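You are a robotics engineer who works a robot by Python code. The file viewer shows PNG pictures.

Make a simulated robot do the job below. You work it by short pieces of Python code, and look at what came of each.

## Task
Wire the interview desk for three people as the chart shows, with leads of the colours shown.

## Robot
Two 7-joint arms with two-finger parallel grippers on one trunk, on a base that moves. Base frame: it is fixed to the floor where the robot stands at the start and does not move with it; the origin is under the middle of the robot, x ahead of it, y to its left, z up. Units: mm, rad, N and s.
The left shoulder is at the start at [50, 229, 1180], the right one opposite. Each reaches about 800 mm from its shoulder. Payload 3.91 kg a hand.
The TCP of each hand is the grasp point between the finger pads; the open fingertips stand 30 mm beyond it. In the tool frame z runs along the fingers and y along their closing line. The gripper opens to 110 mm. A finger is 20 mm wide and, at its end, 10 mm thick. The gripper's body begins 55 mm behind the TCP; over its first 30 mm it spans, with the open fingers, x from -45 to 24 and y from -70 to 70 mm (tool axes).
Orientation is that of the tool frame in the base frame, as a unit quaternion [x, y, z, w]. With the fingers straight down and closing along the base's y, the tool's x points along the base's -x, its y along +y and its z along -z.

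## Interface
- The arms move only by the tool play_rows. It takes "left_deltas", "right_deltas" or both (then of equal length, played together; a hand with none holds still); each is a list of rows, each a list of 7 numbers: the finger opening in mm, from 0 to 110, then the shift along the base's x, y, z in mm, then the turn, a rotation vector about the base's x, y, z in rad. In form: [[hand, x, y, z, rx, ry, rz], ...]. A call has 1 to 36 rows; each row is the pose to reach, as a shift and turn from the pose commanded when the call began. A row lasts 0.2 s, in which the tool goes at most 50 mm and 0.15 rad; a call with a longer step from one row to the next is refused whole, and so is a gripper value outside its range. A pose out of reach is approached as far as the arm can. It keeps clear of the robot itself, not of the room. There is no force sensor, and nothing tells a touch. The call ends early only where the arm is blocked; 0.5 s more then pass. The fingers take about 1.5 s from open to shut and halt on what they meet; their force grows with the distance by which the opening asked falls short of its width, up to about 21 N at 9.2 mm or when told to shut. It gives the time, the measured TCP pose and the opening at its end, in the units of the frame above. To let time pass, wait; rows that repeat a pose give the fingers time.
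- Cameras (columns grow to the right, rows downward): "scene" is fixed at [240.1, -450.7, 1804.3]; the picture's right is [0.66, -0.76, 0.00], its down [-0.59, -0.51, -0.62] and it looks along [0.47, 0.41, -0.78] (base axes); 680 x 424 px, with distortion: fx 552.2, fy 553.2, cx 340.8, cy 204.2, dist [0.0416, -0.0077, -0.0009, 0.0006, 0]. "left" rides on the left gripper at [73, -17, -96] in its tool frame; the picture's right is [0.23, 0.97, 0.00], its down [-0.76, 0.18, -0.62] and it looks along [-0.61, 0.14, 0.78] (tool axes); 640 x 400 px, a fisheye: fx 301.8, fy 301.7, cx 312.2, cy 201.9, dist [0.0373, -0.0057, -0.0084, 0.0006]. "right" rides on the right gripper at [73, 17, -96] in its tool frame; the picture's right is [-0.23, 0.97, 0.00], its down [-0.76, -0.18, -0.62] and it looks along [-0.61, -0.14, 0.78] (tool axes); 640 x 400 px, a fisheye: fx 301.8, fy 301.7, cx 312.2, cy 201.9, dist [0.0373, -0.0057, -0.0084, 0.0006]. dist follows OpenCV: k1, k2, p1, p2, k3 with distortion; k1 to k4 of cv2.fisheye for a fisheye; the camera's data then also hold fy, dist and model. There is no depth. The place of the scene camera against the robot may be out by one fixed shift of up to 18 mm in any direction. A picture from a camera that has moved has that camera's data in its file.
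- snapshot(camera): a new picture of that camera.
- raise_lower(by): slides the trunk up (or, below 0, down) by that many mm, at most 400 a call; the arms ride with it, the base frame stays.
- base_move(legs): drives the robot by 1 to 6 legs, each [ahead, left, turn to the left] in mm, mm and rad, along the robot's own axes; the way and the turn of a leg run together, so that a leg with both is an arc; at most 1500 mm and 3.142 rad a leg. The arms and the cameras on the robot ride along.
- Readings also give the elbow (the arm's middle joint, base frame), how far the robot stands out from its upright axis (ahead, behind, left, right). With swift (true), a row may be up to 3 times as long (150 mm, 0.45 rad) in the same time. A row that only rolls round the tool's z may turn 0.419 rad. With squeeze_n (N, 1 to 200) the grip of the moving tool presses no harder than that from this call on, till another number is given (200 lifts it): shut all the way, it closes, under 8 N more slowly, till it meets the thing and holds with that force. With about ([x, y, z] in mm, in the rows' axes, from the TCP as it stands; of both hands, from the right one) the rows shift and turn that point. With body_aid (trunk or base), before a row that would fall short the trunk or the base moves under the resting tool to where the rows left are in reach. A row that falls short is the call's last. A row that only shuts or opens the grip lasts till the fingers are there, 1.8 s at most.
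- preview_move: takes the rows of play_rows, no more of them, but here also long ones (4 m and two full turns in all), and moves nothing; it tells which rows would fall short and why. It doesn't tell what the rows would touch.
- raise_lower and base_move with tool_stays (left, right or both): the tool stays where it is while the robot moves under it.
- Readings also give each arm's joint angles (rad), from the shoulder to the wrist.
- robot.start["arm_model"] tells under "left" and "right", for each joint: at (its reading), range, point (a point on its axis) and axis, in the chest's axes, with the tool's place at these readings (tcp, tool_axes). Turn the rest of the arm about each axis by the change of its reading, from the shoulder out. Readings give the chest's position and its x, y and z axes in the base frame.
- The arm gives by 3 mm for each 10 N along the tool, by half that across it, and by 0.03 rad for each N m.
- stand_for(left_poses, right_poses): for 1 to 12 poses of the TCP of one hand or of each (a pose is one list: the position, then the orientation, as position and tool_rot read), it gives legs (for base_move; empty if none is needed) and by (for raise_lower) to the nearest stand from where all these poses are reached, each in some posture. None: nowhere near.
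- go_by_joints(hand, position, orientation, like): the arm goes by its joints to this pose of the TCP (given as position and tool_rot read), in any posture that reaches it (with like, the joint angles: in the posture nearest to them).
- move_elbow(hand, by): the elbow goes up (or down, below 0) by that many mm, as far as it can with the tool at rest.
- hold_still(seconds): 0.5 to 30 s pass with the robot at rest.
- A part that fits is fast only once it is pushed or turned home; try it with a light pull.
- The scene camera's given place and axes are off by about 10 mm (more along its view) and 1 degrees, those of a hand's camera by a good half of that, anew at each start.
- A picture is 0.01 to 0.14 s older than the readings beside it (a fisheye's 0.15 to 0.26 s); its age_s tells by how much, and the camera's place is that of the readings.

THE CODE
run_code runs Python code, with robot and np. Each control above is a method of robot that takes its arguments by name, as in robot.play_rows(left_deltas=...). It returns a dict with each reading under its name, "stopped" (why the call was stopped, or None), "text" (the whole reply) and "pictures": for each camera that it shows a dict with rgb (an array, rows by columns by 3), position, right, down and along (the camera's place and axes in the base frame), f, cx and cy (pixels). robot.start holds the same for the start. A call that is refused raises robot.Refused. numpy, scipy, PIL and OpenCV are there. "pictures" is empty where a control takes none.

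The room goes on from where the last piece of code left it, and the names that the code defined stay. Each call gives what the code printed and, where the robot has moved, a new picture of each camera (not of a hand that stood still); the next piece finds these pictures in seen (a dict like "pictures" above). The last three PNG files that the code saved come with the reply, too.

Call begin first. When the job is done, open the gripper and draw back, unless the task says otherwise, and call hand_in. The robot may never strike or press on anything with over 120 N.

Request:
begin()

```text
The code runs in /workdir/runs/start0.
t: 0.0
left_position: [506.8, 188.2, 1157.2]
left_tool_rot: [-0.001, 1.0, 0.0, -0.001]
left_grip_width: 109.9
left_joint angles: [2.124, 0.59, -1.888, 1.426, -1.124, 1.646, -2.36]
left_elbow: [278.5, 386.3, 1313.8]
right_position: [315.4, -155.1, 1110.3]
right_tool_rot: [0.0, 1.0, 0.0, 0.0]
right_grip_width: 110.1
right_joint angles: [1.552, 0.766, -1.077, 2.241, -1.267, 1.95, -1.613]
right_elbow: [283.3, -432.4, 1181.9]
trunk travel left (down, up): [-400.0, 103.0]
robot x, y, heading: [0.9, 0.5, 0.001]
stands out: [554.0, 295.0, 457.0, 500.0]
chest position: [-0.6, -0.7, 1179.3]
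chest axes: [[1.0, 0.0, 0.0], [0.0, 1.0, 0.0], [0.0, 0.0, 1.0]]
at 0 s; pictures: scene, right, left
```

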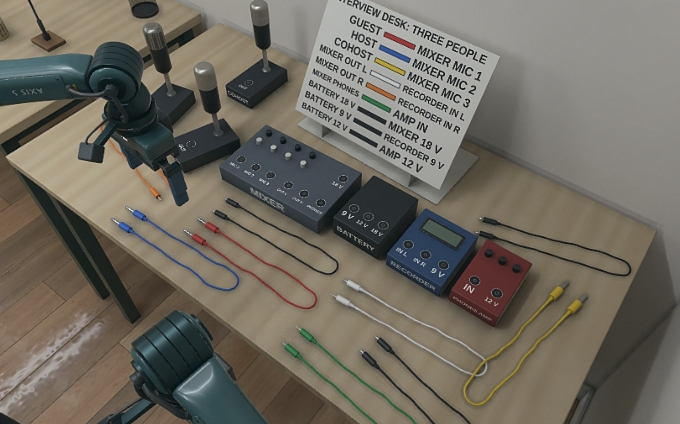

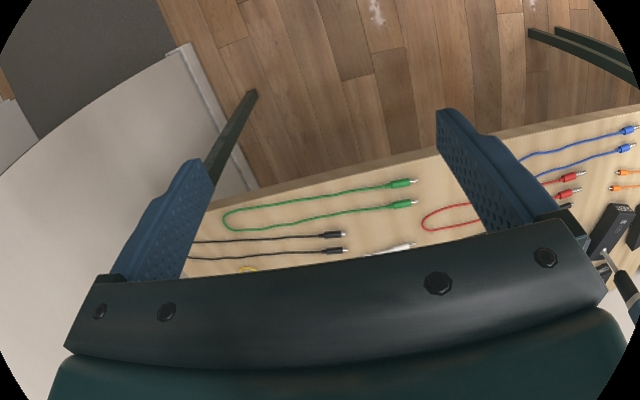

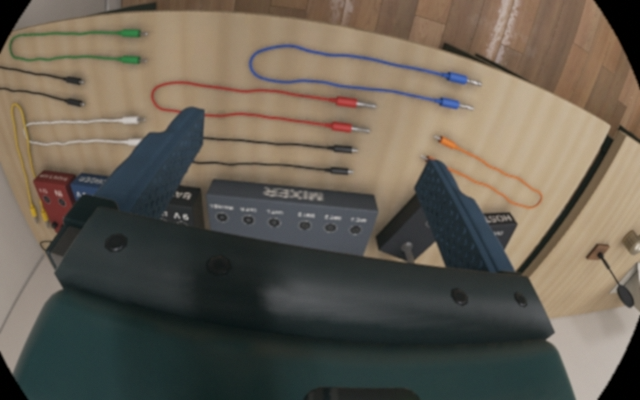

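```python
import cv2, json
from PIL import Image
st=robot.start
print(st.keys())
for k,v in st.items():
    if k not in('pictures','text'): print(k,v)
for c,p in st['pictures'].items():
    print(c,{k:(v if k!='rgb' else v.shape) for k,v in p.items()})
im=st['pictures']['scene']['rgb']
Image.fromarray(im).resize((2040,1272),Image.LANCZOS).save('s.png')
```

```text
dict_keys(['stopped', 'text', 't', 'left_position', 'left_tool_rot', 'left_grip_width', 'left_joint angles', 'left_elbow', 'right_position', 'right_tool_rot', 'right_grip_width', 'right_joint angles', 'right_elbow', 'trunk travel left (down, up)', 'robot x, y, heading', 'stands out', 'chest position', 'chest axes', 'pictures', 'arm_model'])
stopped None
t 0.0
left_position [506.8, 188.2, 1157.2]
left_tool_rot [-0.001, 1.0, 0.0, -0.001]
left_grip_width 109.9
left_joint angles [2.124, 0.59, -1.888, 1.426, -1.124, 1.646, -2.36]
left_elbow [278.5, 386.3, 1313.8]
right_position [315.4, -155.1, 1110.3]
right_tool_rot [0.0, 1.0, 0.0, 0.0]
right_grip_width 110.1
right_joint angles [1.552, 0.766, -1.077, 2.241, -1.267, 1.95, -1.613]
right_elbow [283.3, -432.4, 1181.9]
trunk travel left (down, up) [-400.0, 103.0]
robot x, y, heading [0.9, 0.5, 0.001]
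stands out [554.0, 295.0, 457.0, 500.0]
chest position [-0.6, -0.7, 1179.3]
chest axes [[1.0, 0.0, 0.0], [0.0, 1.0, 0.0], [0.0, 0.0, 1.0]]
arm_model {'left': {'at': [2.12476, 0.5901, -1.88845, 1.42663, -1.12434, 1.6455, -2.36021], 'range': [[-1.15192, 2.96706], [-0.40143, 2.56563], [-2.56563, 2.56563], [0.03491, 2.51327], [-2.86234, 2.86234], [-2.00713, 2.00713], [-3.00197, 3.00197]], 'point': [[50.0, 164.6, 0.0], [50.0, 229.0, 0.0], [115.7, 280.8, 40.7], [281.3, 385.7, 135.8], [361.6, 331.7, 151.6], [506.2, 188.6, 166.9], [506.3, 188.6, 111.9]], 'axis': [[0.0, -1.0, 0.0], [-0.5261, 0.0, 0.8504], [-0.7066, -0.5565, -0.4371], [0.352, 0.2595, -0.8993], [-0.709, 0.7012, -0.0752], [0.7032, 0.711, 0.0003], [-0.0007, 0.0002, 1.0]], 'slides': [False, False, False, False, False, False, False], 'tcp': [506.4, 188.6, -23.1], 'tool_axes': [[-1.0, -0.0015, -0.0007], [-0.0015, 1.0, -0.0002], [0.0007, -0.0002, -1.0]]}, 'right': {'at': [1.55212, 0.76603, -1.07704, 2.241, -1.26763, 1.95006, -1.61199], 'range': [[-1.15192, 2.96706], [-0.40143, 2.56563], [-2.56563, 2.56563], [0.03491, 2.51327], [-2.86234, 2.86234], [-2.00713, 2.00713], [-3.00197, 3.00197]], 'point': [[50.0, -164.6, 0.0], [50.0, -229.0, 0.0], [117.0, -293.5, -1.2], [285.7, -431.2, 5.1], [308.4, -345.1, 46.2], [316.1, -155.8, 121.9], [316.0, -155.8, 66.9]], 'axis': [[0.0, -1.0, 0.0], [-0.0186, 0.0, -0.9998], [0.7205, -0.6933, -0.0134], [-0.3122, -0.3416, 0.8865], [0.0378, 0.9279, 0.3708], [-0.9992, 0.0405, 0.0005], [-0.0005, 0.0006, -1.0]], 'slides': [False, False, False, False, False, False, False], 'tcp': [316.0, -155.7, -68.1], 'tool_axes': [[-1.0, -0.0007, 0.0005], [-0.0007, 1.0, 0.0006], [-0.0005, 0.0006, -1.0]]}}
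scene {'position': array([ 240.1, -450.7, 1804.3]), 'right': array([ 0.6551, -0.7555,  0.    ]), 'down': array([-0.5913, -0.5128, -0.6224]), 'along': array([ 0.4703,  0.4078, -0.7827]), 'f': 552.2, 'cx': 340.8, 'cy': 204.2, 'fy': 553.2, 'dist': array([ 0.0416, -0.0077, -0.0009,  0.0006,  0.    ]), 'model': 'radial', 'age_s': 0.026, 'rgb': (424, 680, 3)}
right {'position': array([ 244.3, -138.9, 1207.4]), 'right': array([2.254e-01, 9.743e-01, 2.000e-04]), 'down': array([ 0.7626, -0.1765,  0.6222]), 'along': array([ 0.6063, -0.1402, -0.7828]), 'f': 301.8, 'cx': 312.2, 'cy': 201.9, 'fy': 301.7, 'dist': array([ 0.0373, -0.0057, -0.0084,  0.0006]), 'model': 'fisheye', 'age_s': 0.225, 'rgb': (400, 640, 3)}
left {'position': array([ 433.4,  171.5, 1253.9]), 'right': array([-2.285e-01,  9.735e-01,  5.000e-04]), 'down': array([0.7612, 0.1784, 0.6235]), 'along': array([ 0.6069,  0.1429, -0.7819]), 'f': 301.8, 'cx': 312.2, 'cy': 201.9, 'fy': 301.7, 'dist': array([ 0.0373, -0.0057, -0.0084,  0.0006]), 'model': 'fisheye', 'age_s': 0.182, 'rgb': (400, 640, 3)}
at 0 s; pictures: none, as the robot has not moved
```

View /workdir/runs/start0/s.png

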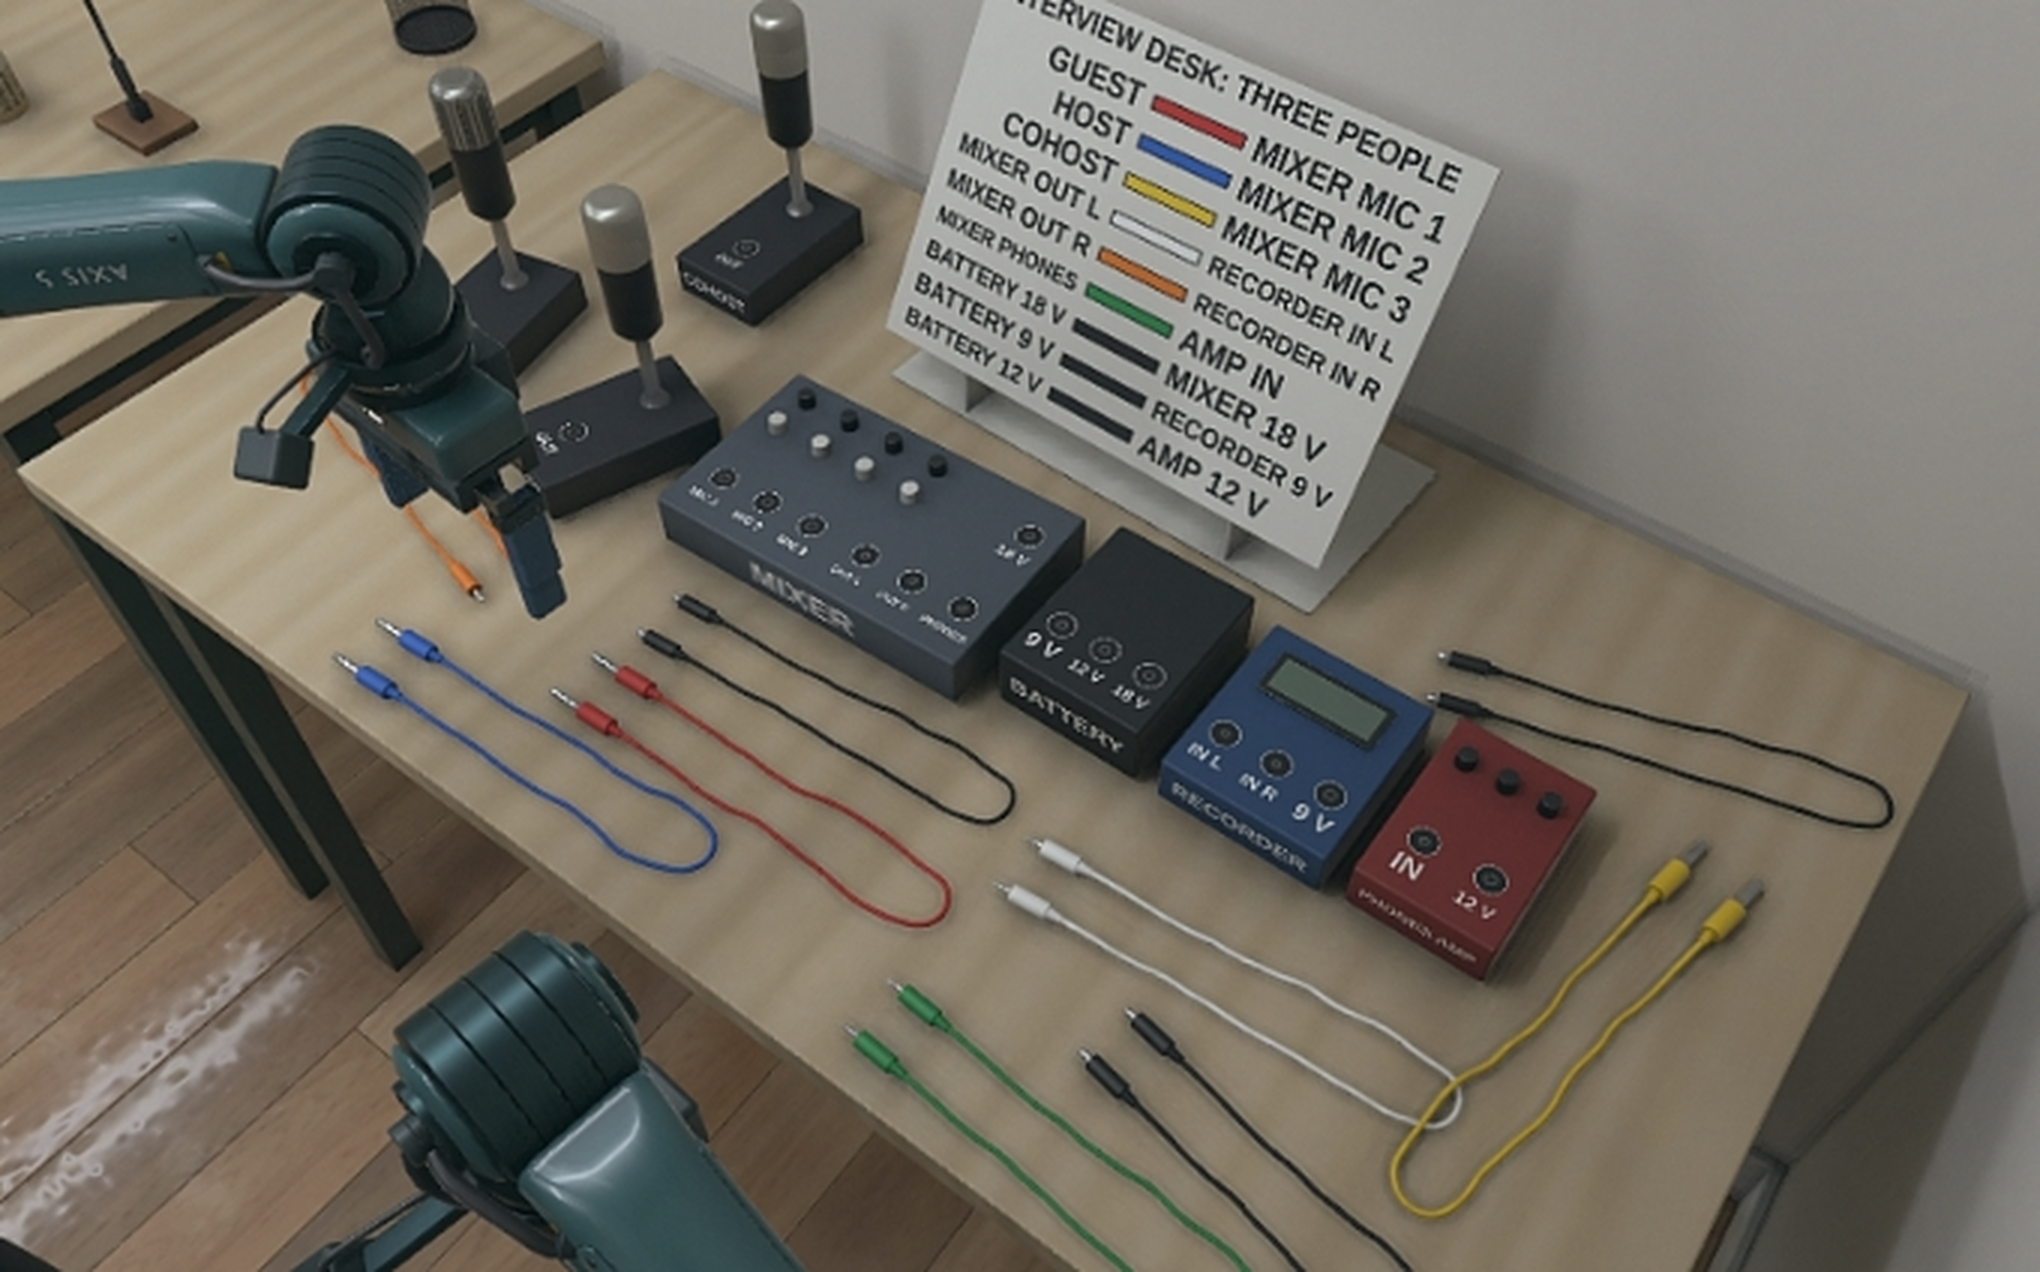

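```python
lib = r'''
import numpy as np, cv2, time
from PIL import Image, ImageDraw
from scipy.spatial.transform import Rotation as Rot
from scipy.optimize import least_squares
np.set_printoptions(precision=2,suppress=True,linewidth=160)
def Kof(p): return np.array([[p['f'],0,p['cx']],[0,p['fy'],p['cy']],[0,0,1.]])
def Rof(p):
    R=np.array([p['right'],p['down'],p['along']]).T
    u,s,vt=np.linalg.svd(R); return u@vt
def rays_cam(p,uv):
    uv=np.array(uv,float).reshape(-1,2)
    if p['model']=='fisheye':
        x=(uv[:,0]-p['cx'])/p['f']; y=(uv[:,1]-p['cy'])/p['fy']; rd=np.hypot(x,y)+1e-12
        k=p['dist']; th=rd.copy()
        for i in range(12):
            t2=th*th
            f=th*(1+k[0]*t2+k[1]*t2**2+k[2]*t2**3+k[3]*t2**4)-rd
            df=1+3*k[0]*t2+5*k[1]*t2**2+7*k[2]*t2**3+9*k[3]*t2**4
            th-=f/df
        return np.c_[np.sin(th)*x/rd,np.sin(th)*y/rd,np.cos(th)]
    n=cv2.undistortPoints(uv.reshape(-1,1,2),Kof(p),np.array(p['dist'])).reshape(-1,2)
    d=np.c_[n,np.ones(len(n))]; return d/np.linalg.norm(d,axis=1)[:,None]
def rays(p,uv): return rays_cam(p,uv)@Rof(p).T
def proj_cam(p,c):
    c=np.array(c,float).reshape(-1,3); k=p['dist']
    if p['model']=='fisheye':
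        r=np.hypot(c[:,0],c[:,1])+1e-12; th=np.arctan2(r,c[:,2]); t2=th*th
        rd=th*(1+k[0]*t2+k[1]*t2**2+k[2]*t2**3+k[3]*t2**4)
        return np.c_[p['f']*rd*c[:,0]/r+p['cx'],p['fy']*rd*c[:,1]/r+p['cy']]
    x=c[:,0]/c[:,2]; y=c[:,1]/c[:,2]; r2=x*x+y*y; g=1+k[0]*r2+k[1]*r2**2+k[4]*r2**3
    xd=x*g+2*k[2]*x*y+k[3]*(r2+2*x*x); yd=y*g+k[2]*(r2+2*y*y)+2*k[3]*x*y
    return np.c_[p['f']*xd+p['cx'],p['fy']*yd+p['cy']]
def proj(p,P): return proj_cam(p,(np.array(P,float).reshape(-1,3)-p['position'])@Rof(p))
def onz(p,uv,z):
    d=rays(p,uv); o=np.array(p['position']); t=(z-o[2])/d[:,2]; r=o+d*t[:,None]
    return r[0] if len(r)==1 else r
def tri(obs):
    A=np.zeros((3,3));b=np.zeros(3);L=[]
    for p,uv in obs:
        d=rays(p,uv)[0];o=np.array(p['position']);M=np.eye(3)-np.outer(d,d);A+=M;b+=M@o;L.append((M,o))
    X=np.linalg.solve(A,b); return X,np.array([np.linalg.norm(M@(X-o)) for M,o in L])
def crop(p,box,s,name,grid=0):
    im=Image.fromarray(p['rgb'] if isinstance(p,dict) else p).crop(box); im=im.resize((int(im.width*s),int(im.height*s)),Image.BICUBIC)
    if grid:
        d=ImageDraw.Draw(im)
        for u in range(-(-box[0]//grid)*grid,box[2],grid):
            x=(u-box[0]+.5)*s; d.line([(x,0),(x,8)],fill=(255,255,0)); d.text((x+2,8),str(u),fill=(255,255,0))
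        for v in range(-(-box[1]//grid)*grid,box[3],grid):
            y=(v-box[1]+.5)*s; d.line([(0,y),(8,y)],fill=(255,255,0)); d.text((10,y-4),str(v),fill=(255,255,0))
    if name: im.save(name)
    return im
def ortho(p,z,xr,yr,s=2):
    # top view: up = +x, left = +y ; s px per mm
    xs=xr[1]-(np.arange(int((xr[1]-xr[0])*s))+.5)/s; ys=yr[1]-(np.arange(int((yr[1]-yr[0])*s))+.5)/s
    X,Y=np.meshgrid(xs,ys,indexing='ij'); P=np.c_[X.ravel(),Y.ravel(),np.full(X.size,z)]
    uv=proj(p,P).astype(np.float32).reshape(X.shape+(2,))
    return cv2.remap(p['rgb'],uv[...,0],uv[...,1],cv2.INTER_CUBIC)
def gridded(a,xr,yr,s,step=50,lines=True):
    im=Image.fromarray(a); d=ImageDraw.Draw(im,'RGBA')
    for x in range(int(np.ceil(xr[0]/step))*step,int(xr[1])+1,step):
        v=(xr[1]-x)*s; d.line([(0,v),(im.width if lines else 8,v)],fill=(0,255,255,70 if lines else 255)); d.text((2,v),str(x),fill=(255,255,0,255))
    for y in range(int(np.ceil(yr[0]/step))*step,int(yr[1])+1,step):
        u=(yr[1]-y)*s; d.line([(u,0),(u,im.height if lines else 8)],fill=(0,255,255,70 if lines else 255)); d.text((u+2,2),str(y),fill=(255,255,0,255))
    return im
'''
open('lib1.py','w').write(lib); exec(lib)
P0=st['pictures']
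S,Lc,Rc=P0['scene'],P0['left'],P0['right']
print('red1',tri([(S,(598/3,720/3)),(Lc,(349,102)),(Rc,(569,177))]))
print('red2',tri([(S,(637/3,680/3)),(Lc,(342,127)),(Rc,(565,194))]))
print('green',tri([(S,(874/3,1050/3)),(Lc,(131,34)),(Rc,(401,183))]))
print('mic1',tri([(S,(722/3,478/3)),(Lc,(356,230))]))
print('phones',tri([(S,(962/3,607/3)),(Lc,(222,217))]))
```

```text
red1 (array([558.82, 242.96, 846.25]), array([27.46, 12.48, 16.48]))
red2 (array([597.34, 244.59, 849.43]), array([25.47, 11.36, 15.31]))
green (array([516.07, -80.35, 830.48]), array([21.43,  2.52, 19.64]))
mic1 (array([773.56, 327.21, 852.43]), array([15.53, 15.53]))
phones (array([799.19,  90.09, 854.03]), array([12.52, 12.52]))
at 0 s; pictures: none, as the robot has not moved
```

```python
print('red1',tri([(Lc,(349,102)),(Rc,(569,177))]))
print('red2',tri([(Lc,(342,127)),(Rc,(565,194))]))
print('green',tri([(Lc,(131,34)),(Rc,(401,183))]))
xr=(400,1150);yr=(-550,750)
gridded(ortho(S,835,xr,yr,1.4),xr,yr,1.4).save('o.png')
crop(Lc,(0,0,640,400),2.5,'l.png');crop(Rc,(0,0,640,400),2.5,'r.png')
```

```text
red1 (array([559.26, 251.83, 860.43]), array([1.12, 1.12]))
red2 (array([596.58, 252.7 , 862.75]), array([0.62, 0.62]))
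green (array([514.39, -66.95, 851.35]), array([0.47, 0.47]))
at 0 s; pictures: o.png, l.png, r.png
```

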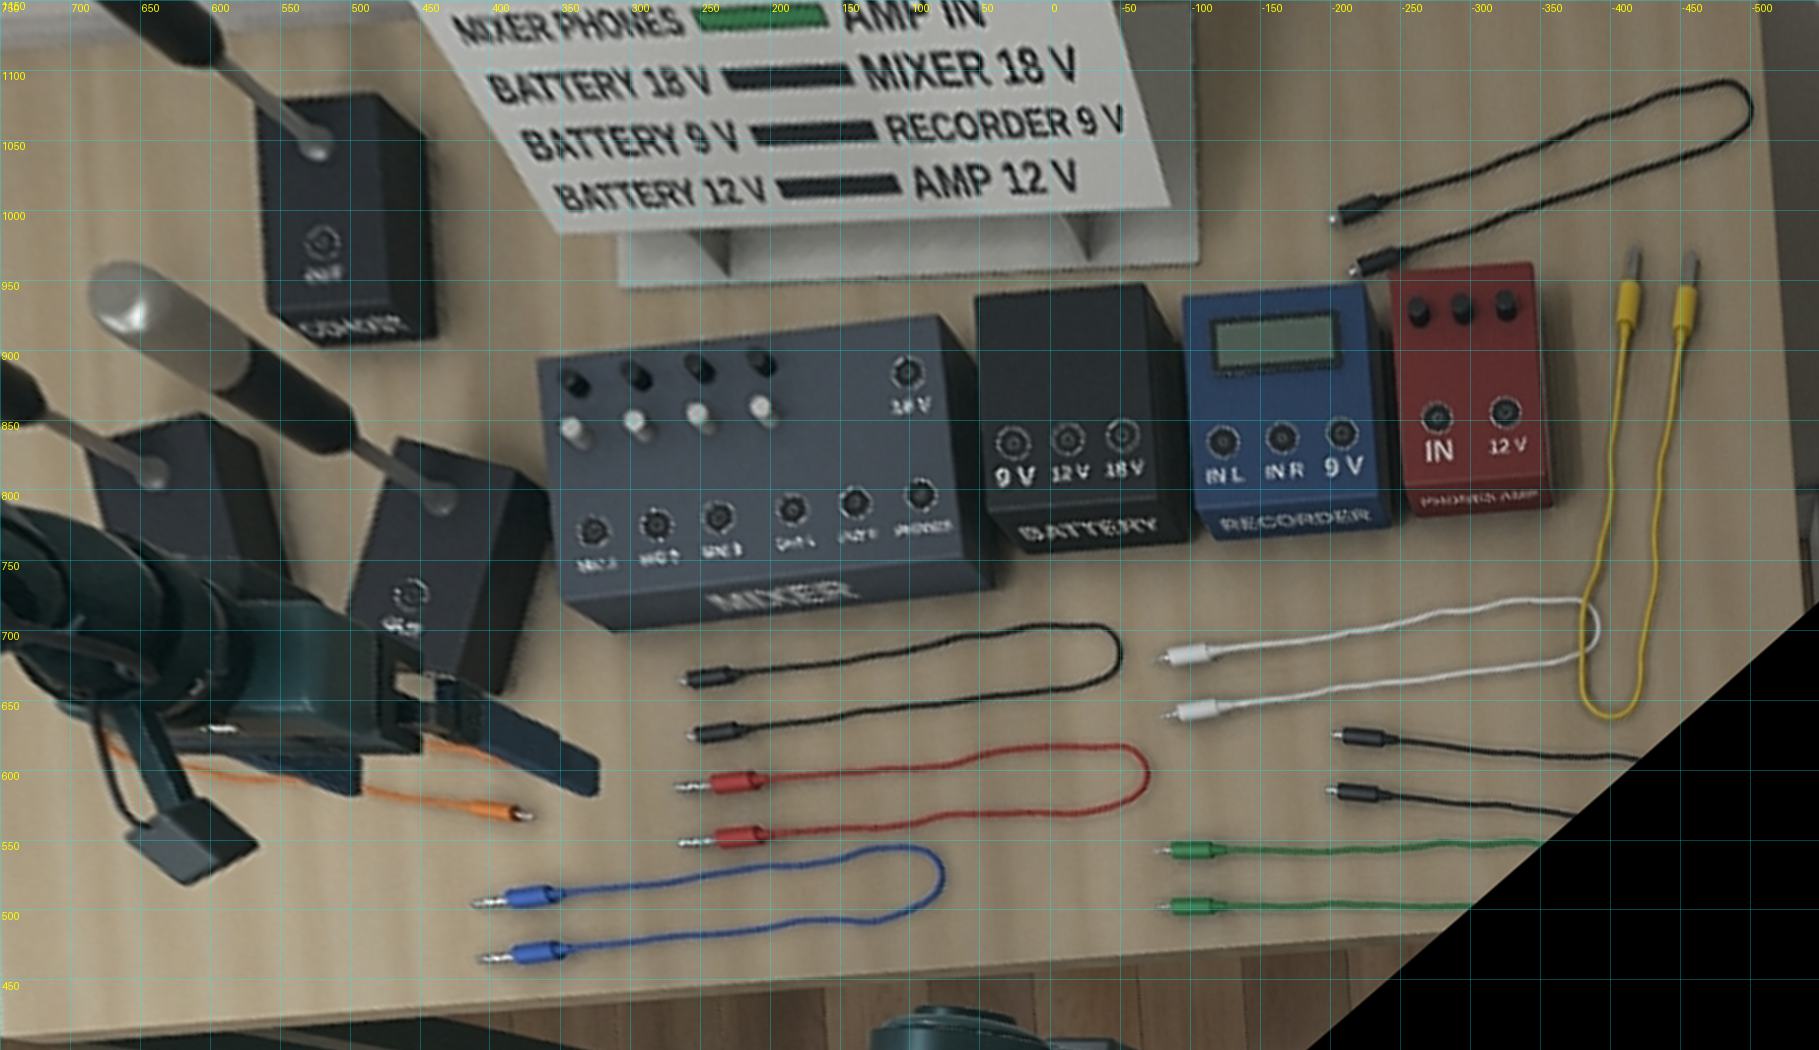

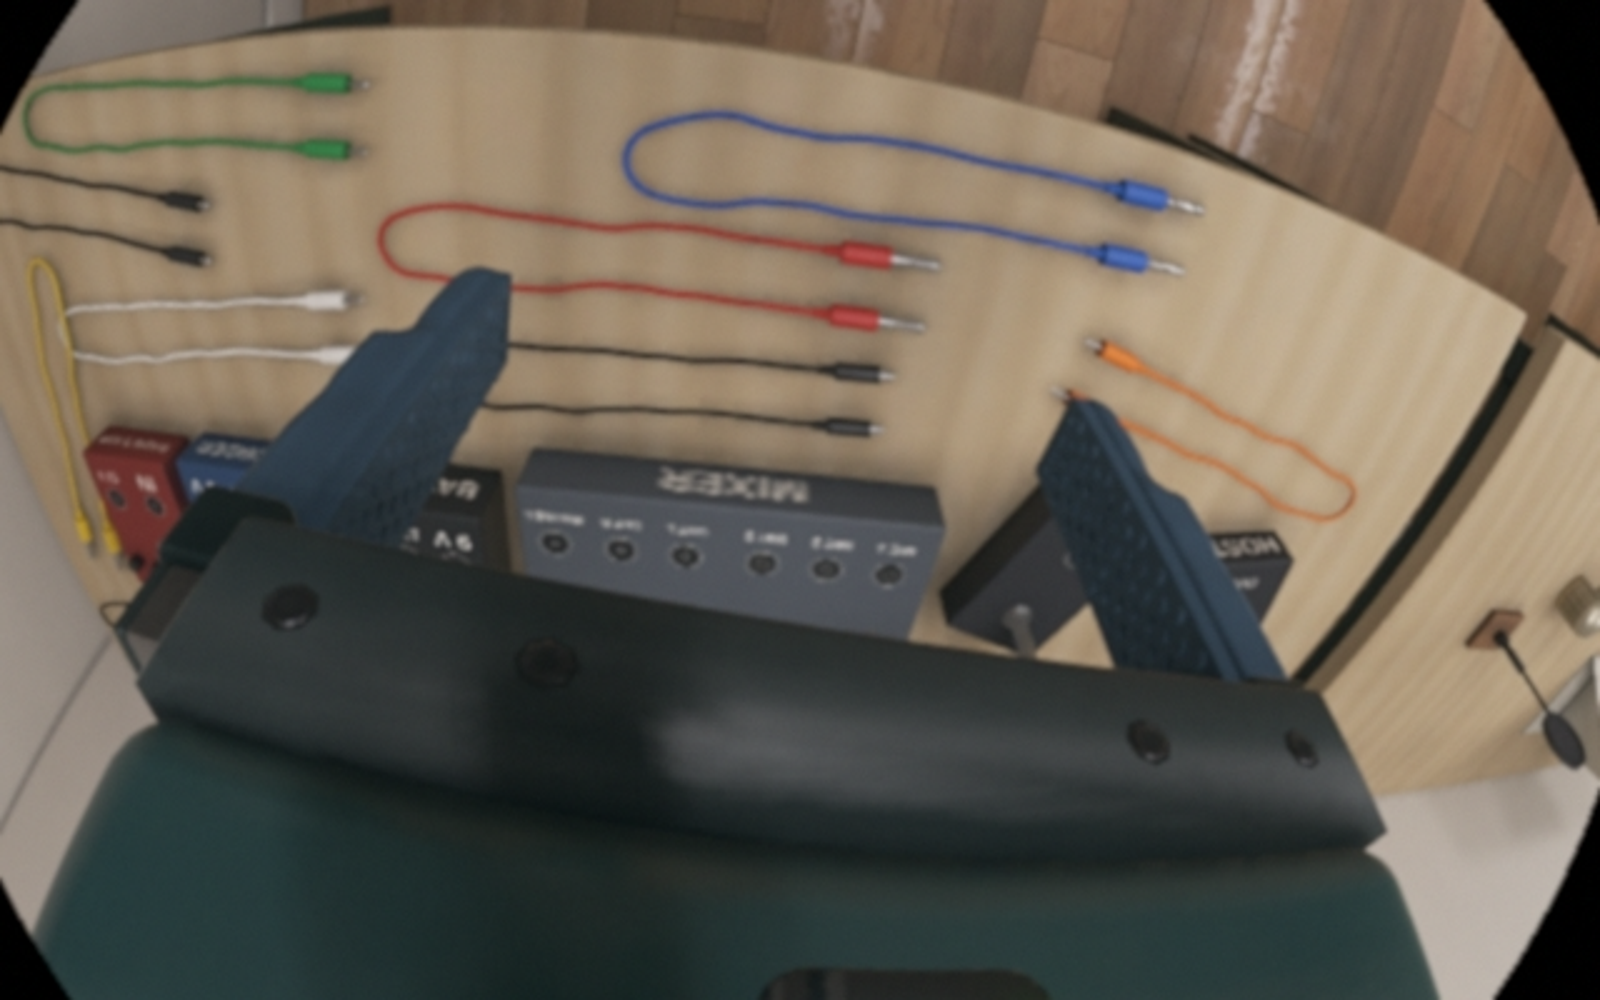

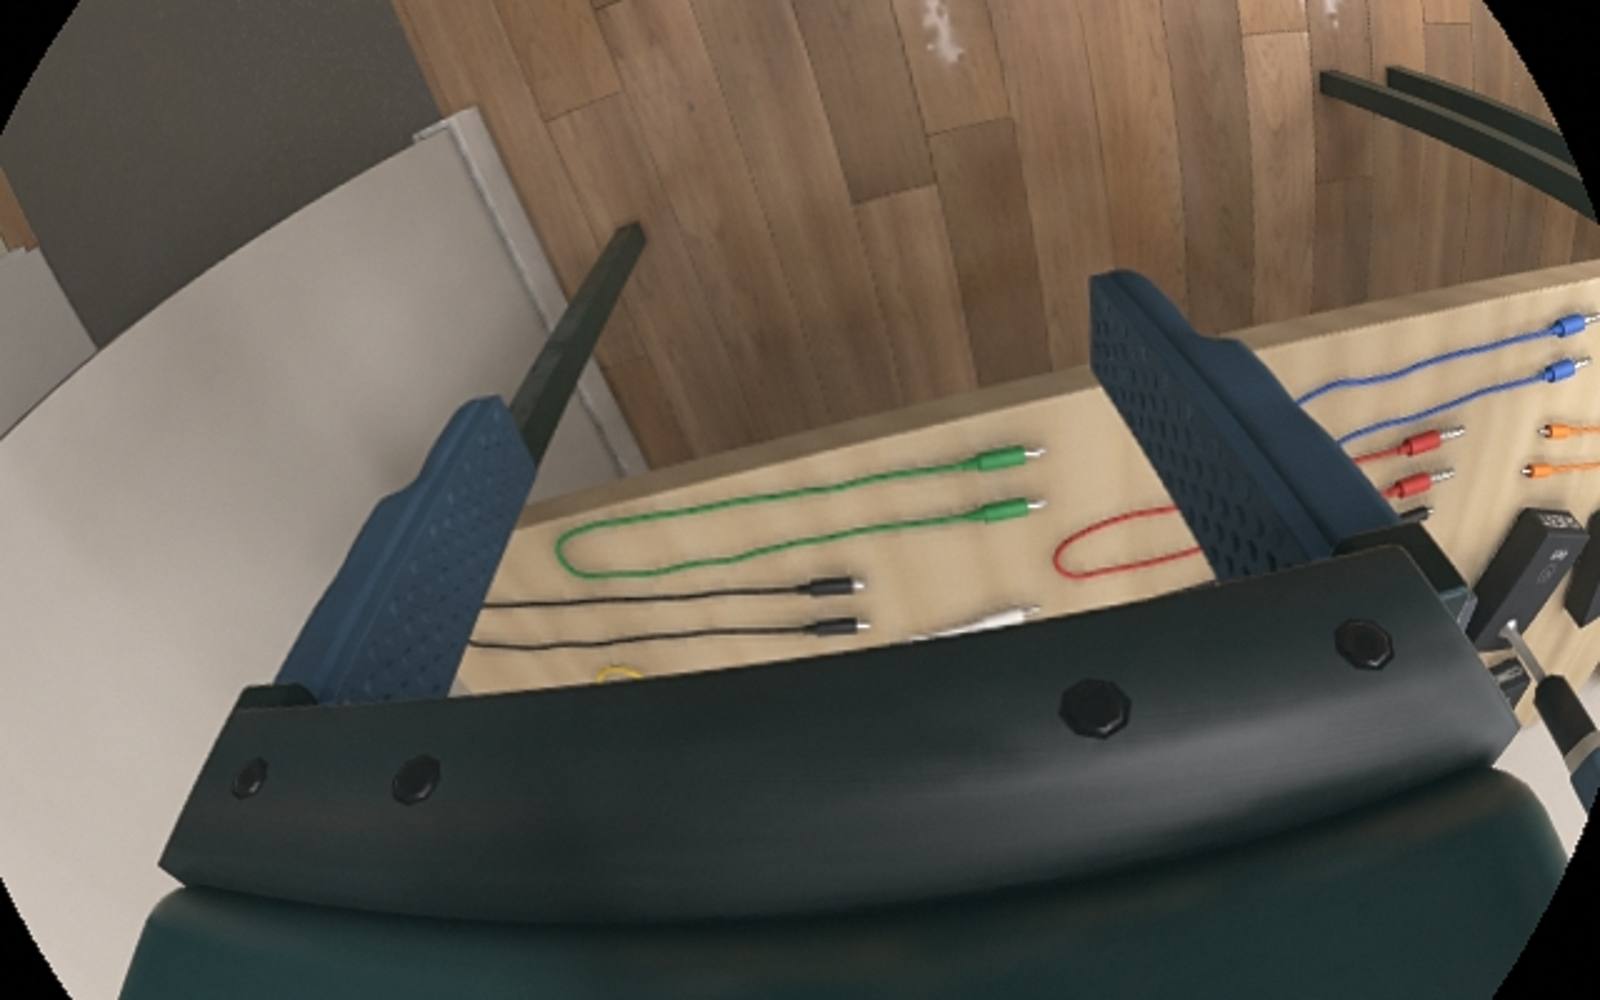

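```python
lib2 = r'''
AM=robot.start['arm_model']
CUR={'r':robot.start}
def upd(r):
    if 'left_position' in r: CUR['r']=r
    return r
def pose(h,r=None):
    r=r or CUR['r']; return np.array(r[h+'_position'],float),Rot.from_quat(r[h+'_tool_rot']).as_matrix()
def gw(h): return CUR['r'][h+'_grip_width']
def joints(h): return np.array(CUR['r'][h+'_joint angles'])
GRIP={'left':110,'right':110}
def Rz(a): return Rot.from_euler('z',a,degrees=True).as_matrix()
def Ry(a): return Rot.from_euler('y',a,degrees=True).as_matrix()
def Rx(a): return Rot.from_euler('x',a,degrees=True).as_matrix()
R0=np.diag([-1.,1,-1])
def TR(yaw,pitch,roll=0):
    # yaw 0, pitch 0: fingers down, camera on the -x side. pitch>0: fingers swing away from the camera's side
    return Rz(yaw)@Rx(roll)@Ry(-pitch)@R0
def fk(h,q):
    m=AM[h]; R=np.eye(3); t=np.zeros(3); pts=[];axs=[]
    for i in range(7):
        a=np.array(m['axis'][i]);a=a/np.linalg.norm(a);p=np.array(m['point'][i])
        pts.append(R@p+t);axs.append(R@a)
        Ri=Rot.from_rotvec(a*(q[i]-m['at'][i])).as_matrix()
        t=R@(p-Ri@p)+t; R=R@Ri
    return R@np.array(m['tcp'])+t,R@np.array(m['tool_axes']).T,np.array(pts),np.array(axs)
def chest(r=None):
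    r=r or CUR['r']; return np.array(r['chest position'],float),Rz(np.degrees(r['robot x, y, heading'][2]))
def ik(h,P,R,q0,ch=None,w=0.0):
    c,Rc_=ch or chest(); Pc=Rc_.T@(np.array(P)-c); Rt=Rc_.T@R; rg=np.array(AM[h]['range']); q=np.array(q0,float)
    lo=rg[:,0]+.03;hi=rg[:,1]-.03; q=np.clip(q,lo,hi)
    for it in range(80):
        p,Rr,pts,axs=fk(h,q); e=np.r_[(Pc-p)/300,Rot.from_matrix(Rt@Rr.T).as_rotvec()]
        if np.linalg.norm(e)<5e-4: break
        J=np.r_[np.cross(axs,p-pts).T/300,axs.T]
        free=np.ones(7)
        for k in range(3):
            Jf=J*free; dq=Jf.T@np.linalg.solve(Jf@Jf.T+1e-3*np.eye(6),e)
            bad=((q<=lo)&(dq<0))|((q>=hi)&(dq>0))
            if not bad.any(): break
            free[bad]=0
        n=np.abs(dq).max()
        if n>.3: dq*=.3/n
        q=np.clip(q+dq,lo,hi)
    return q,np.linalg.norm(e)
def iks(h,P,R,ch=None,n=30,seed=0):
    rs=np.random.RandomState(seed); rg=np.array(AM[h]['range']); out=[]; c,Rc_=ch or chest()
    for i in range(n):
        q,e=ik(h,P,R,rg[:,0]+rs.rand(7)*(rg[:,1]-rg[:,0]),ch)
        if e<2e-3:
            mg=np.minimum(q-rg[:,0],rg[:,1]-q).min(); out.append((mg,q,Rc_@fk(h,q)[2][3]+c))
    return sorted(out,key=lambda t:-t[0])
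def mkrows(h,way,grip=None,v=35,w=0.12,ease=True):
    p0,Ra=pose(h); rows=[]; pp,RR=p0,Ra; g=GRIP[h] if grip is None else grip
    for P,R in way:
        P=pp if P is None else np.array(P,float); R=RR if R is None else R
        rv=Rot.from_matrix(R@RR.T).as_rotvec()
        n=max(1,int(np.ceil(max(np.linalg.norm(P-pp)/v,np.linalg.norm(rv)/w))))
        if ease and n>2:
            inc=np.r_[.35,.7,np.ones(n-1),.7,.35] if n>3 else np.r_[.5,np.ones(n-1),.5]
            ss=np.cumsum(inc)/inc.sum()
        else: ss=np.arange(1,n+1)/n
        for s in ss: rows.append((pp+(P-pp)*s,Rot.from_rotvec(rv*s).as_matrix()@RR))
        pp,RR=P,R
    return rows,g
def todelta(rows,g,p0,Ra): return [[float(g)]+[float(x) for x in (P-p0)]+[float(x) for x in Rot.from_matrix(R@Ra.T).as_rotvec()] for P,R in rows]
def path(h,way,grip=None,v=35,w=0.12,quiet=False,check=True,**kw):
    rows,g=mkrows(h,way,grip,v,w); p0,Ra=pose(h); GRIP[h]=g
    for i in range(0,len(rows),36):
        ch=rows[i:i+36]
        r=upd(robot.play_rows(**{h+'_deltas':todelta(ch,g,p0,Ra)},**kw))
        p0,Ra=ch[-1]
        p,R=pose(h); e=np.linalg.norm(p-p0); ea=np.linalg.norm(Rot.from_matrix(R@Ra.T).as_rotvec())
        if r['stopped'] or e>6 or ea>.04:
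            print('!!',h,r['stopped'],'err',round(e,1),round(ea,3),'at',p,'q',joints(h)); print(r['text'][:400])
            if check: raise RuntimeError('move fell short')
            return r
    if not quiet: print(h,'at',p,'err',p-p0,round(ea,4),'grip',gw(h),'q',joints(h))
    return r
def go(h,P=None,R=None,**kw): return path(h,[(P,R)],**kw)
def prev(h,way):
    rows,g=mkrows(h,way,None,150,.4,False); p0,Ra=pose(h)
    r=robot.preview_move(**{h+'_deltas':todelta(rows[:36],g,p0,Ra)}); print(r['text']); return r
def rel(h,d,rv=(0,0,0),n=None,grip=None,v=10,**kw):
    d=np.array(d,float); rv=np.array(rv,float); g=GRIP[h] if grip is None else grip; GRIP[h]=g
    n=n or max(1,int(np.ceil(max(np.linalg.norm(d)/v,np.linalg.norm(rv)/.08))))
    return upd(robot.play_rows(**{h+'_deltas':[[float(g)]+list(map(float,d*(i+1)/n))+list(map(float,rv*(i+1)/n)) for i in range(n)]},**kw))
def grip(h,g,**kw):
    GRIP[h]=g; r=upd(robot.play_rows(**{h+'_deltas':[[float(g),0,0,0,0,0,0]]*2},**kw)); return gw(h)
SH=[]
def snap(c):
    r=upd(robot.snapshot(camera=c)); p=dict(r['pictures'][c]); p['cam']=c
    if c!='scene': p['tp'],p['tR']=pose(c); p['gw']=gw(c)
    p['id']=len(SH); SH.append(p); return p
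def base(a,l,t=0,**kw):
    r=upd(robot.base_move(legs=[[float(a),float(l),float(t)]],**kw)); print('base',r['stopped'],r['robot x, y, heading'],r['stands out']); return r
def state():
    r=CUR['r']
    for h in('left','right'): print(h,pose(h)[0],'z',pose(h)[1][:,2],'g',gw(h),'q',joints(h),'elb',r[h+'_elbow'])
    print('base',r['robot x, y, heading'],'chest',r['chest position'],r['stands out'],r['trunk travel left (down, up)'])
'''
open('lib2.py','w').write(lib2); exec(lib2)
print(fk('right',joints('right'))[0], TR(0,45))
go('left',[330,260,1220],TR(0,0))
state()
r=robot.snapshot(camera='right'); print(r.keys()); print(r['text'])
```

```text
[ 315.88 -155.67  -68.12] [[-0.71  0.    0.71]
 [ 0.    1.    0.  ]
 [-0.71  0.   -0.71]]
left at [ 329.3  260.  1219.3] err [-0.7  0.  -0.7] 0.002 grip 109.9 q [ 2.45  1.06 -1.8   2.01 -0.95  1.87 -2.14]
left [ 329.3  260.  1219.3] z [ 0.  0. -1.] g 109.9 q [ 2.45  1.06 -1.8   2.01 -0.95  1.87 -2.14] elb [161.8, 488.4, 1308.3]
right [ 315.3 -155.2 1110.2] z [ 0.  0. -1.] g 110.1 q [ 1.55  0.77 -1.08  2.24 -1.27  1.95 -1.61] elb [283.3, -432.4, 1181.9]
base [0.9, 0.5, 0.001] chest [0.4, 0.3, 1180.9] [376.0, 295.0, 555.0, 501.0] [-400.0, 103.0]
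dict_keys(['stopped', 'text', 'taken', 'pictures'])
taken
at 2 s; pictures: scene, left
```

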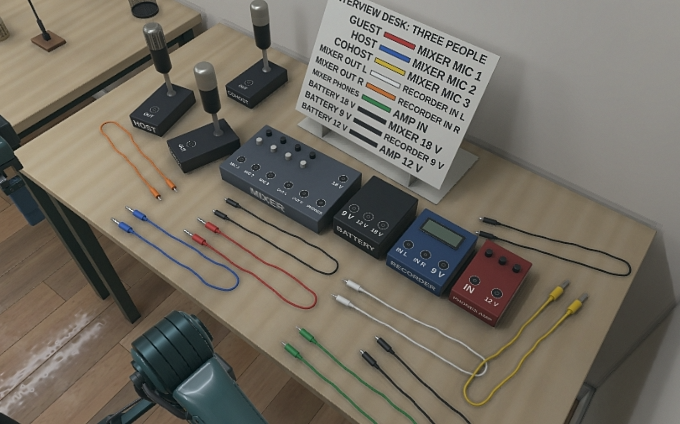

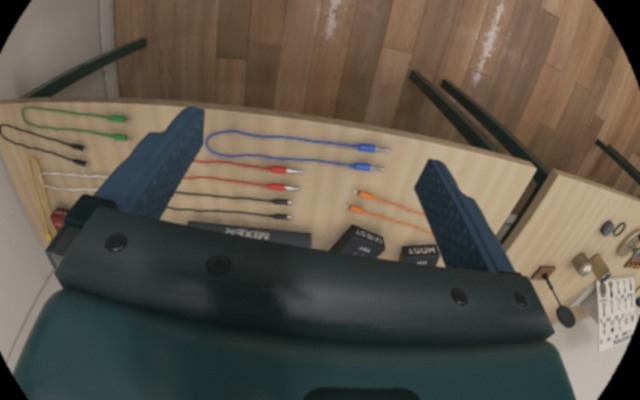

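```python
go('left',[330,260,1220],TR(0,-35))
pb=snap('left'); crop(pb,(0,0,640,400),2,'a.png',50)
```

```text
left at [ 330.   260.2 1220.6] err [0.  0.2 0.6] 0.0074 grip 109.9 q [ 2.58  0.74 -2.35  1.68 -0.51  2.01 -2.42]
at 4 s; pictures: scene, left, a.png
```

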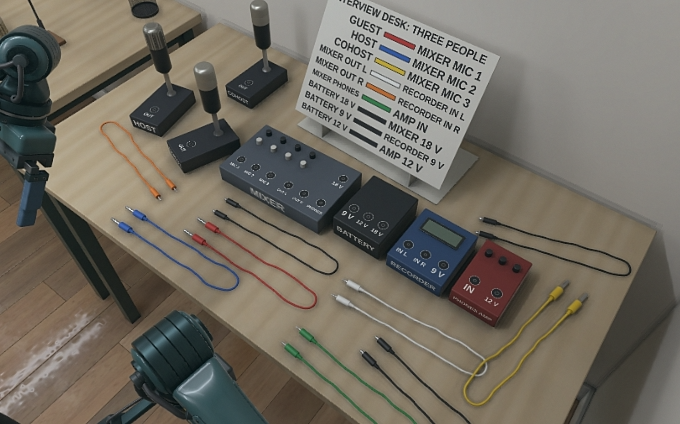

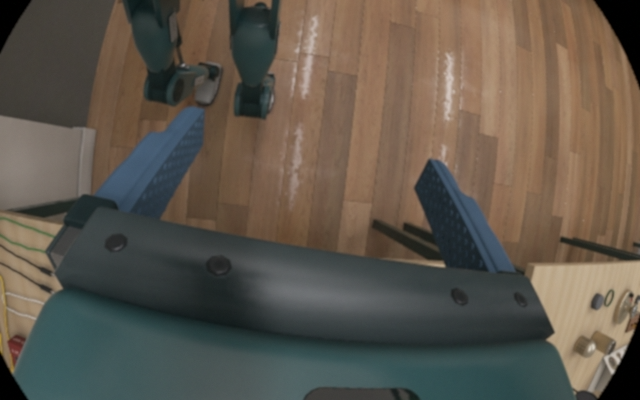

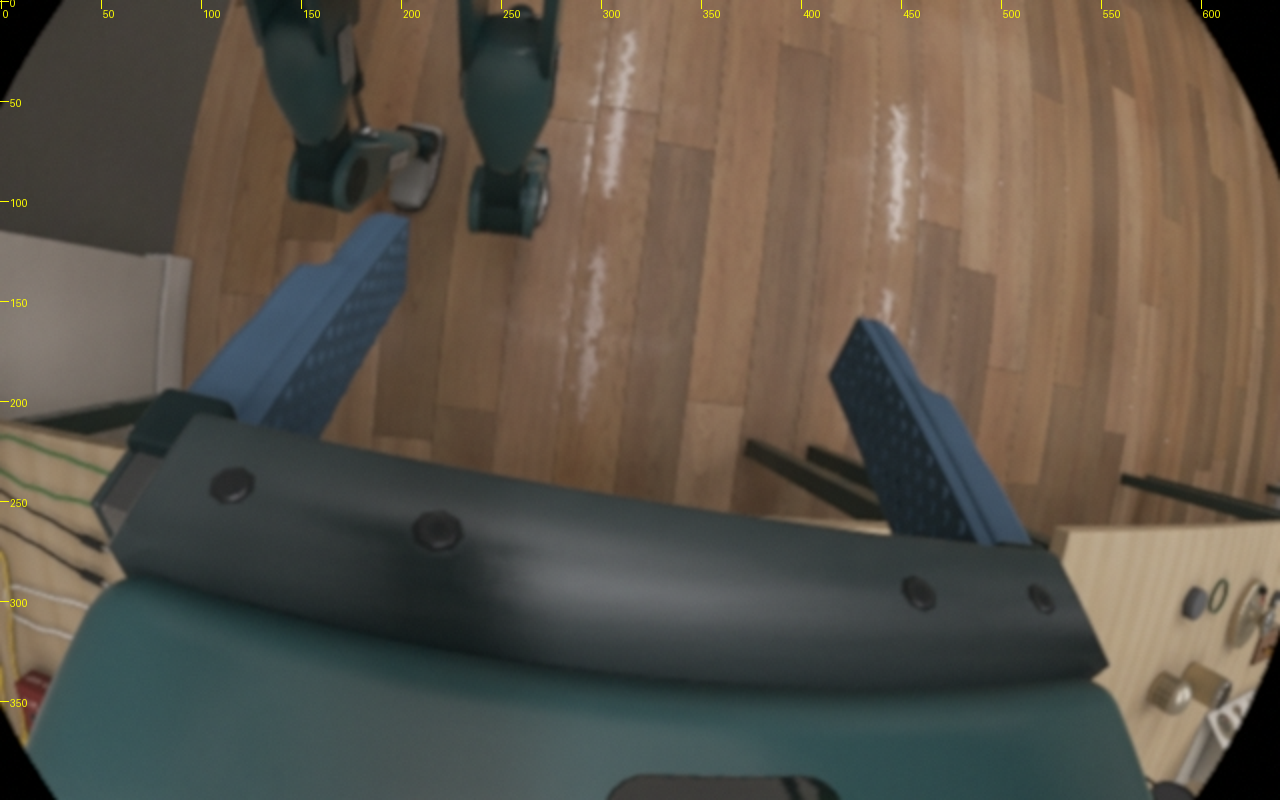

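```python
print('wall',onz(Rc,[(190,43),(165,55),(255,190),(225,120)],0))
print('leg R',onz(Rc,[(252,92)],0),'leg L',onz(Rc,[(530,33),(557,31)],0))
print('wall b',onz(pb,[(95,130),(88,190),(78,127)],0),'legs',onz(pb,[(374,222),(405,226)],0))
print('knee',onz(pb,[(250,118),(160,104)],500),'foot',onz(pb,[(205,105)],20))
go('left',[300,300,1220],TR(0,0))
base(170,150)
state()
```

```text
wall [[ 282.11 -646.82    0.  ]
 [ 289.81 -771.27    0.  ]
 [1040.6  -617.04    0.  ]
 [ 647.6  -623.38    0.  ]]
leg R [ 558.52 -466.5     0.  ] leg L [[480.99 775.35   0.  ]
 [468.72 942.74   0.  ]]
wall b [[ 250.28 -667.38    0.  ]
 [ 541.39 -652.06    0.  ]
 [ 247.69 -778.79    0.  ]] legs [[438.05 741.5    0.  ]
 [430.76 905.12   0.  ]]
knee [[ 172.96  146.23  500.  ]
 [ 174.73 -124.23  500.  ]] foot [  63.33 -120.08   20.  ]
left at [ 301.7  299.  1219.9] err [ 1.7 -1.  -0.1] 0.0098 grip 109.9 q [ 2.71  1.17 -2.03  2.06 -0.92  1.92 -2.24]
base None [170.5, 150.6, -0.004] [362.0, 295.0, 577.0, 500.0]
left [ 468.8  449.6 1219.6] z [ 0.  0. -1.] g 109.9 q [ 2.71  1.18 -2.03  2.06 -0.92  1.92 -2.24] elb [283.5, 656.7, 1294.9]
right [ 484.1   -5.4 1112. ] z [ 0.  0. -1.] g 110.1 q [ 1.56  0.76 -1.07  2.24 -1.26  1.95 -1.61] elb [456.8, -280.6, 1186.6]
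base [170.5, 150.6, -0.004] chest [168.1, 149.6, 1177.2] [362.0, 295.0, 577.0, 500.0] [-398.0, 105.0]
at 9 s; pictures: scene, right, left
```

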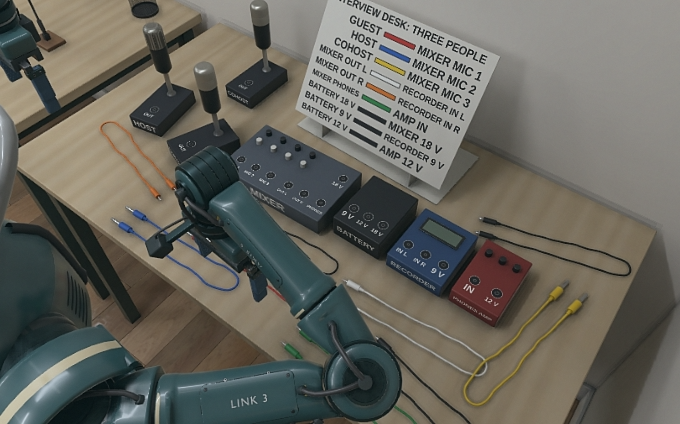

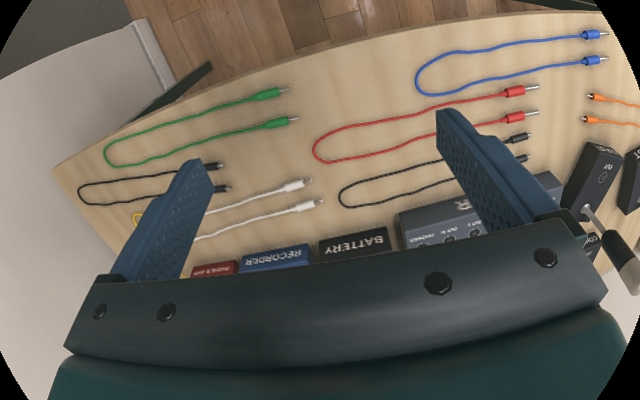

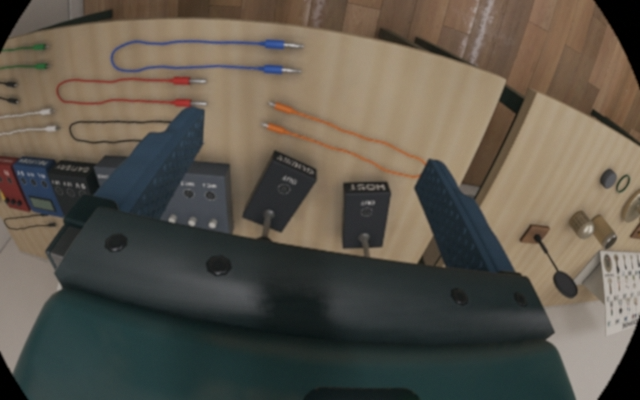

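```python
def camtool(h):
    p=snap(h); return p['tR'].T@(p['position']-p['tp']), p['tR'].T@Rof(p)
CT={h:camtool(h) for h in('left','right')}
print(CT)
def aim(h,T,R,d,px=(312,140)):
    ct,cR=CT[h]; pp=SH[-1] if SH[-1]['model']=='fisheye' else Lc
    ray=R@cR@rays_cam(pp,px)[0]; return np.array(T)-ray*d-R@ct
T=np.array([775,130,895.])
CAL=[]
for (y,p,ro,d) in [(0,0,0,260),(0,25,0,300),(30,15,0,280),(60,0,0,260),(20,-20,0,260),(-30,-10,0,260)]:
    R=TR(y,p,ro); P=aim('right',T,R,d); print(y,p,P)
    go('right',P,R); robot.hold_still(seconds=.5); CAL.append(snap('right'))
def sheet(ps,name,cols=3,s=1,box=(0,0,640,400)):
    ims=[np.array(crop(p,box,s,None)) for p in ps]
    while len(ims)%cols: ims.append(ims[0]*0)
    Image.fromarray(np.vstack([np.hstack(ims[i:i+cols]) for i in range(0,len(ims),cols)])).save(name)
sheet(CAL,'a.png')
```

```text
{'left': (array([ 73.03, -17.5 , -97.23]), array([[ 0.23, -0.76, -0.61],
       [ 0.97,  0.18,  0.14],
       [-0.  , -0.62,  0.78]])), 'right': (array([ 72.07,  14.94, -95.3 ]), array([[-0.23, -0.76, -0.61],
       [ 0.97, -0.18, -0.14],
       [-0.  , -0.62,  0.78]]))}
0 0 [ 732.78  141.95 1031.68]
right at [ 734.2  141.7 1029.8] err [ 1.42 -0.25 -1.88] 0.004 grip 110.1 q [ 1.63  0.06 -1.52  0.94 -1.55  1.65 -2.26]
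0 25 [ 647.96  146.08 1025.95]
right at [ 647.6  146.8 1027.8] err [-0.36  0.72  1.85] 0.0068 grip 110.1 q [ 1.68  0.3  -1.62  1.79 -1.92  1.49 -1.63]
30 15 [ 690.69   97.5  1031.06]
right at [ 689.6   96.8 1031.3] err [-1.09 -0.7   0.24] 0.0038 grip 110.1 q [ 1.65  0.44 -1.57  1.59 -1.66  1.4  -2.5 ]
60 0 [ 743.55   99.41 1031.68]
!! right None err 20.8 0.237 at [ 722.8   98.3 1032.3] q [ 1.65  0.29 -1.57  1.26 -1.54  1.52 -3.01]
t: 18.2
left_position: [469.6, 449.2, 1219.7]
left_tool_rot: [0.002, 1.0, 0.001, 0.0]
left_grip_width: 109.9
left_joint angles: [2.707, 1.176, -2.028, 2.061, -0.918, 1.915, -2.244]
left_elbow: [286.5, 656.9, 1299.6]
right_position: [722.8, 98.3, 1032.3]
right_tool_rot: [-0.404, 0.913, 0.01, 0.05]
right_grip_width: 110.1
right_joint angles: [1.653, 0.29, -1.567, 1.258, -1.538, 1.525, -3.007]
right_
Traceback (most recent call last):
  File "code7", line 13, in <module>
    go('right',P,R); robot.hold_still(seconds=.5); CAL.append(snap('right'))
    ~~^^^^^^^^^^^^^
RuntimeError: move fell short
at 18 s; pictures: scene, right
```

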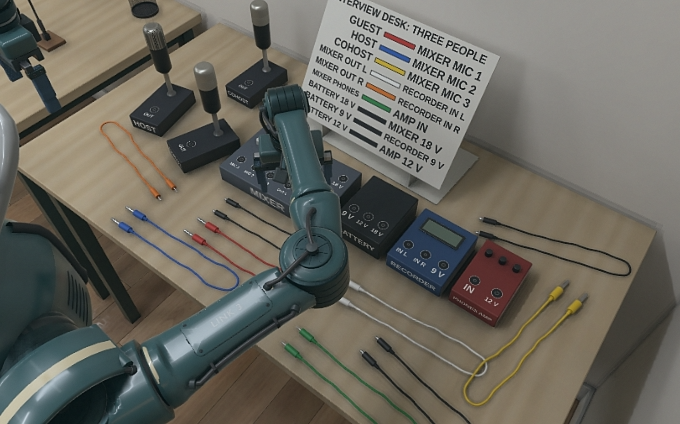

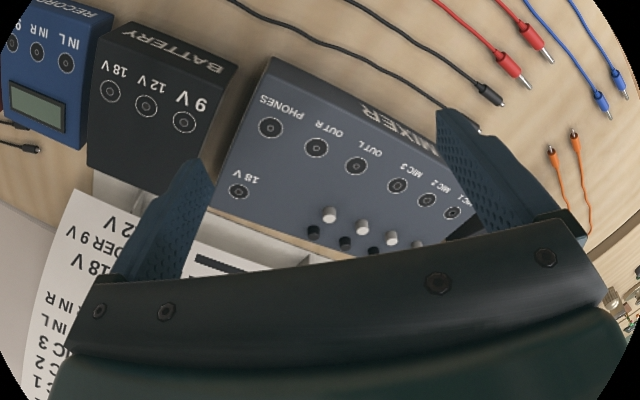

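```python
def still(t=.5): return upd(robot.hold_still(seconds=t))
def rep(p): print(p['id'],p['tR'].T@(p['position']-p['tp']), (p['tR'].T@Rof(p)).round(4).ravel()*1000)
for p in CAL: rep(p)
still(); p=snap('right'); CAL.append(p); rep(p)
p=snap('right'); rep(p)
for (y,p,ro,d) in [(10,-15,0,260),(-30,-10,0,260),(-70,0,0,260),(-90,-35,0,260),(-45,20,0,280)]:
    R=TR(y,p,ro); P=aim('right',T,R,d); print(y,p,P)
    go('right',P,R); still(); CAL.append(snap('right')); rep(CAL[-1])
def sheet(ps,name,cols=3,s=1,box=(0,0,640,400)):
    ims=[np.array(crop(p,box,s,None)) for p in ps]
    while len(ims)%cols: ims.append(ims[0]*0)
    Image.fromarray(np.vstack([np.hstack(ims[i:i+cols]) for i in range(0,len(ims),cols)])).save(name)
sheet(CAL,'a.png')
```

```text
3 [ 73.09  13.9  -96.21] [-226.5 -760.  -609.2  974.  -177.3 -140.9   -0.9 -625.3  780.4]
4 [ 72.2   15.69 -95.67] [-228.6 -762.9 -604.7  973.5 -178.1 -143.3    1.6 -621.5  783.4]
5 [ 73.27  14.55 -95.15] [-229.1 -760.7 -607.4  973.4 -178.4 -143.7    0.9 -624.2  781.3]
6 [ 73.46  17.12 -94.37] [-227.5 -761.5 -606.9  973.8 -177.6 -142.3    0.6 -623.3  782. ]
7 [ 73.46  17.12 -94.37] [-227.5 -761.5 -606.9  973.8 -177.6 -142.3    0.6 -623.3  782. ]
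10 -15 [ 767.61  140.83 1037.95]
!! right None err 16.1 0.182 at [ 757.6  128.7 1034.5] q [ 1.65 -0.26 -1.61  0.2  -1.45  1.81 -3.  ]
t: 20.7
left_position: [469.8, 448.8, 1219.7]
left_tool_rot: [0.002, 1.0, 0.001, 0.0]
left_grip_width: 109.9
left_joint angles: [2.707, 1.176, -2.028, 2.061, -0.918, 1.915, -2.244]
left_elbow: [286.5, 656.9, 1299.6]
right_position: [757.6, 128.7, 1034.5]
right_tool_rot: [-0.166, 0.982, -0.006, -0.087]
right_grip_width: 110.1
right_joint angles: [1.651, -0.264, -1.609, 0.202, -1.454, 1.806, -3.002]
Traceback (most recent call last):
  File "code8", line 9, in <module>
    go('right',P,R); still(); CAL.append(snap('right')); rep(CAL[-1])
    ~~^^^^^^^^^^^^^
RuntimeError: move fell short
at 21 s; pictures: scene, right
```

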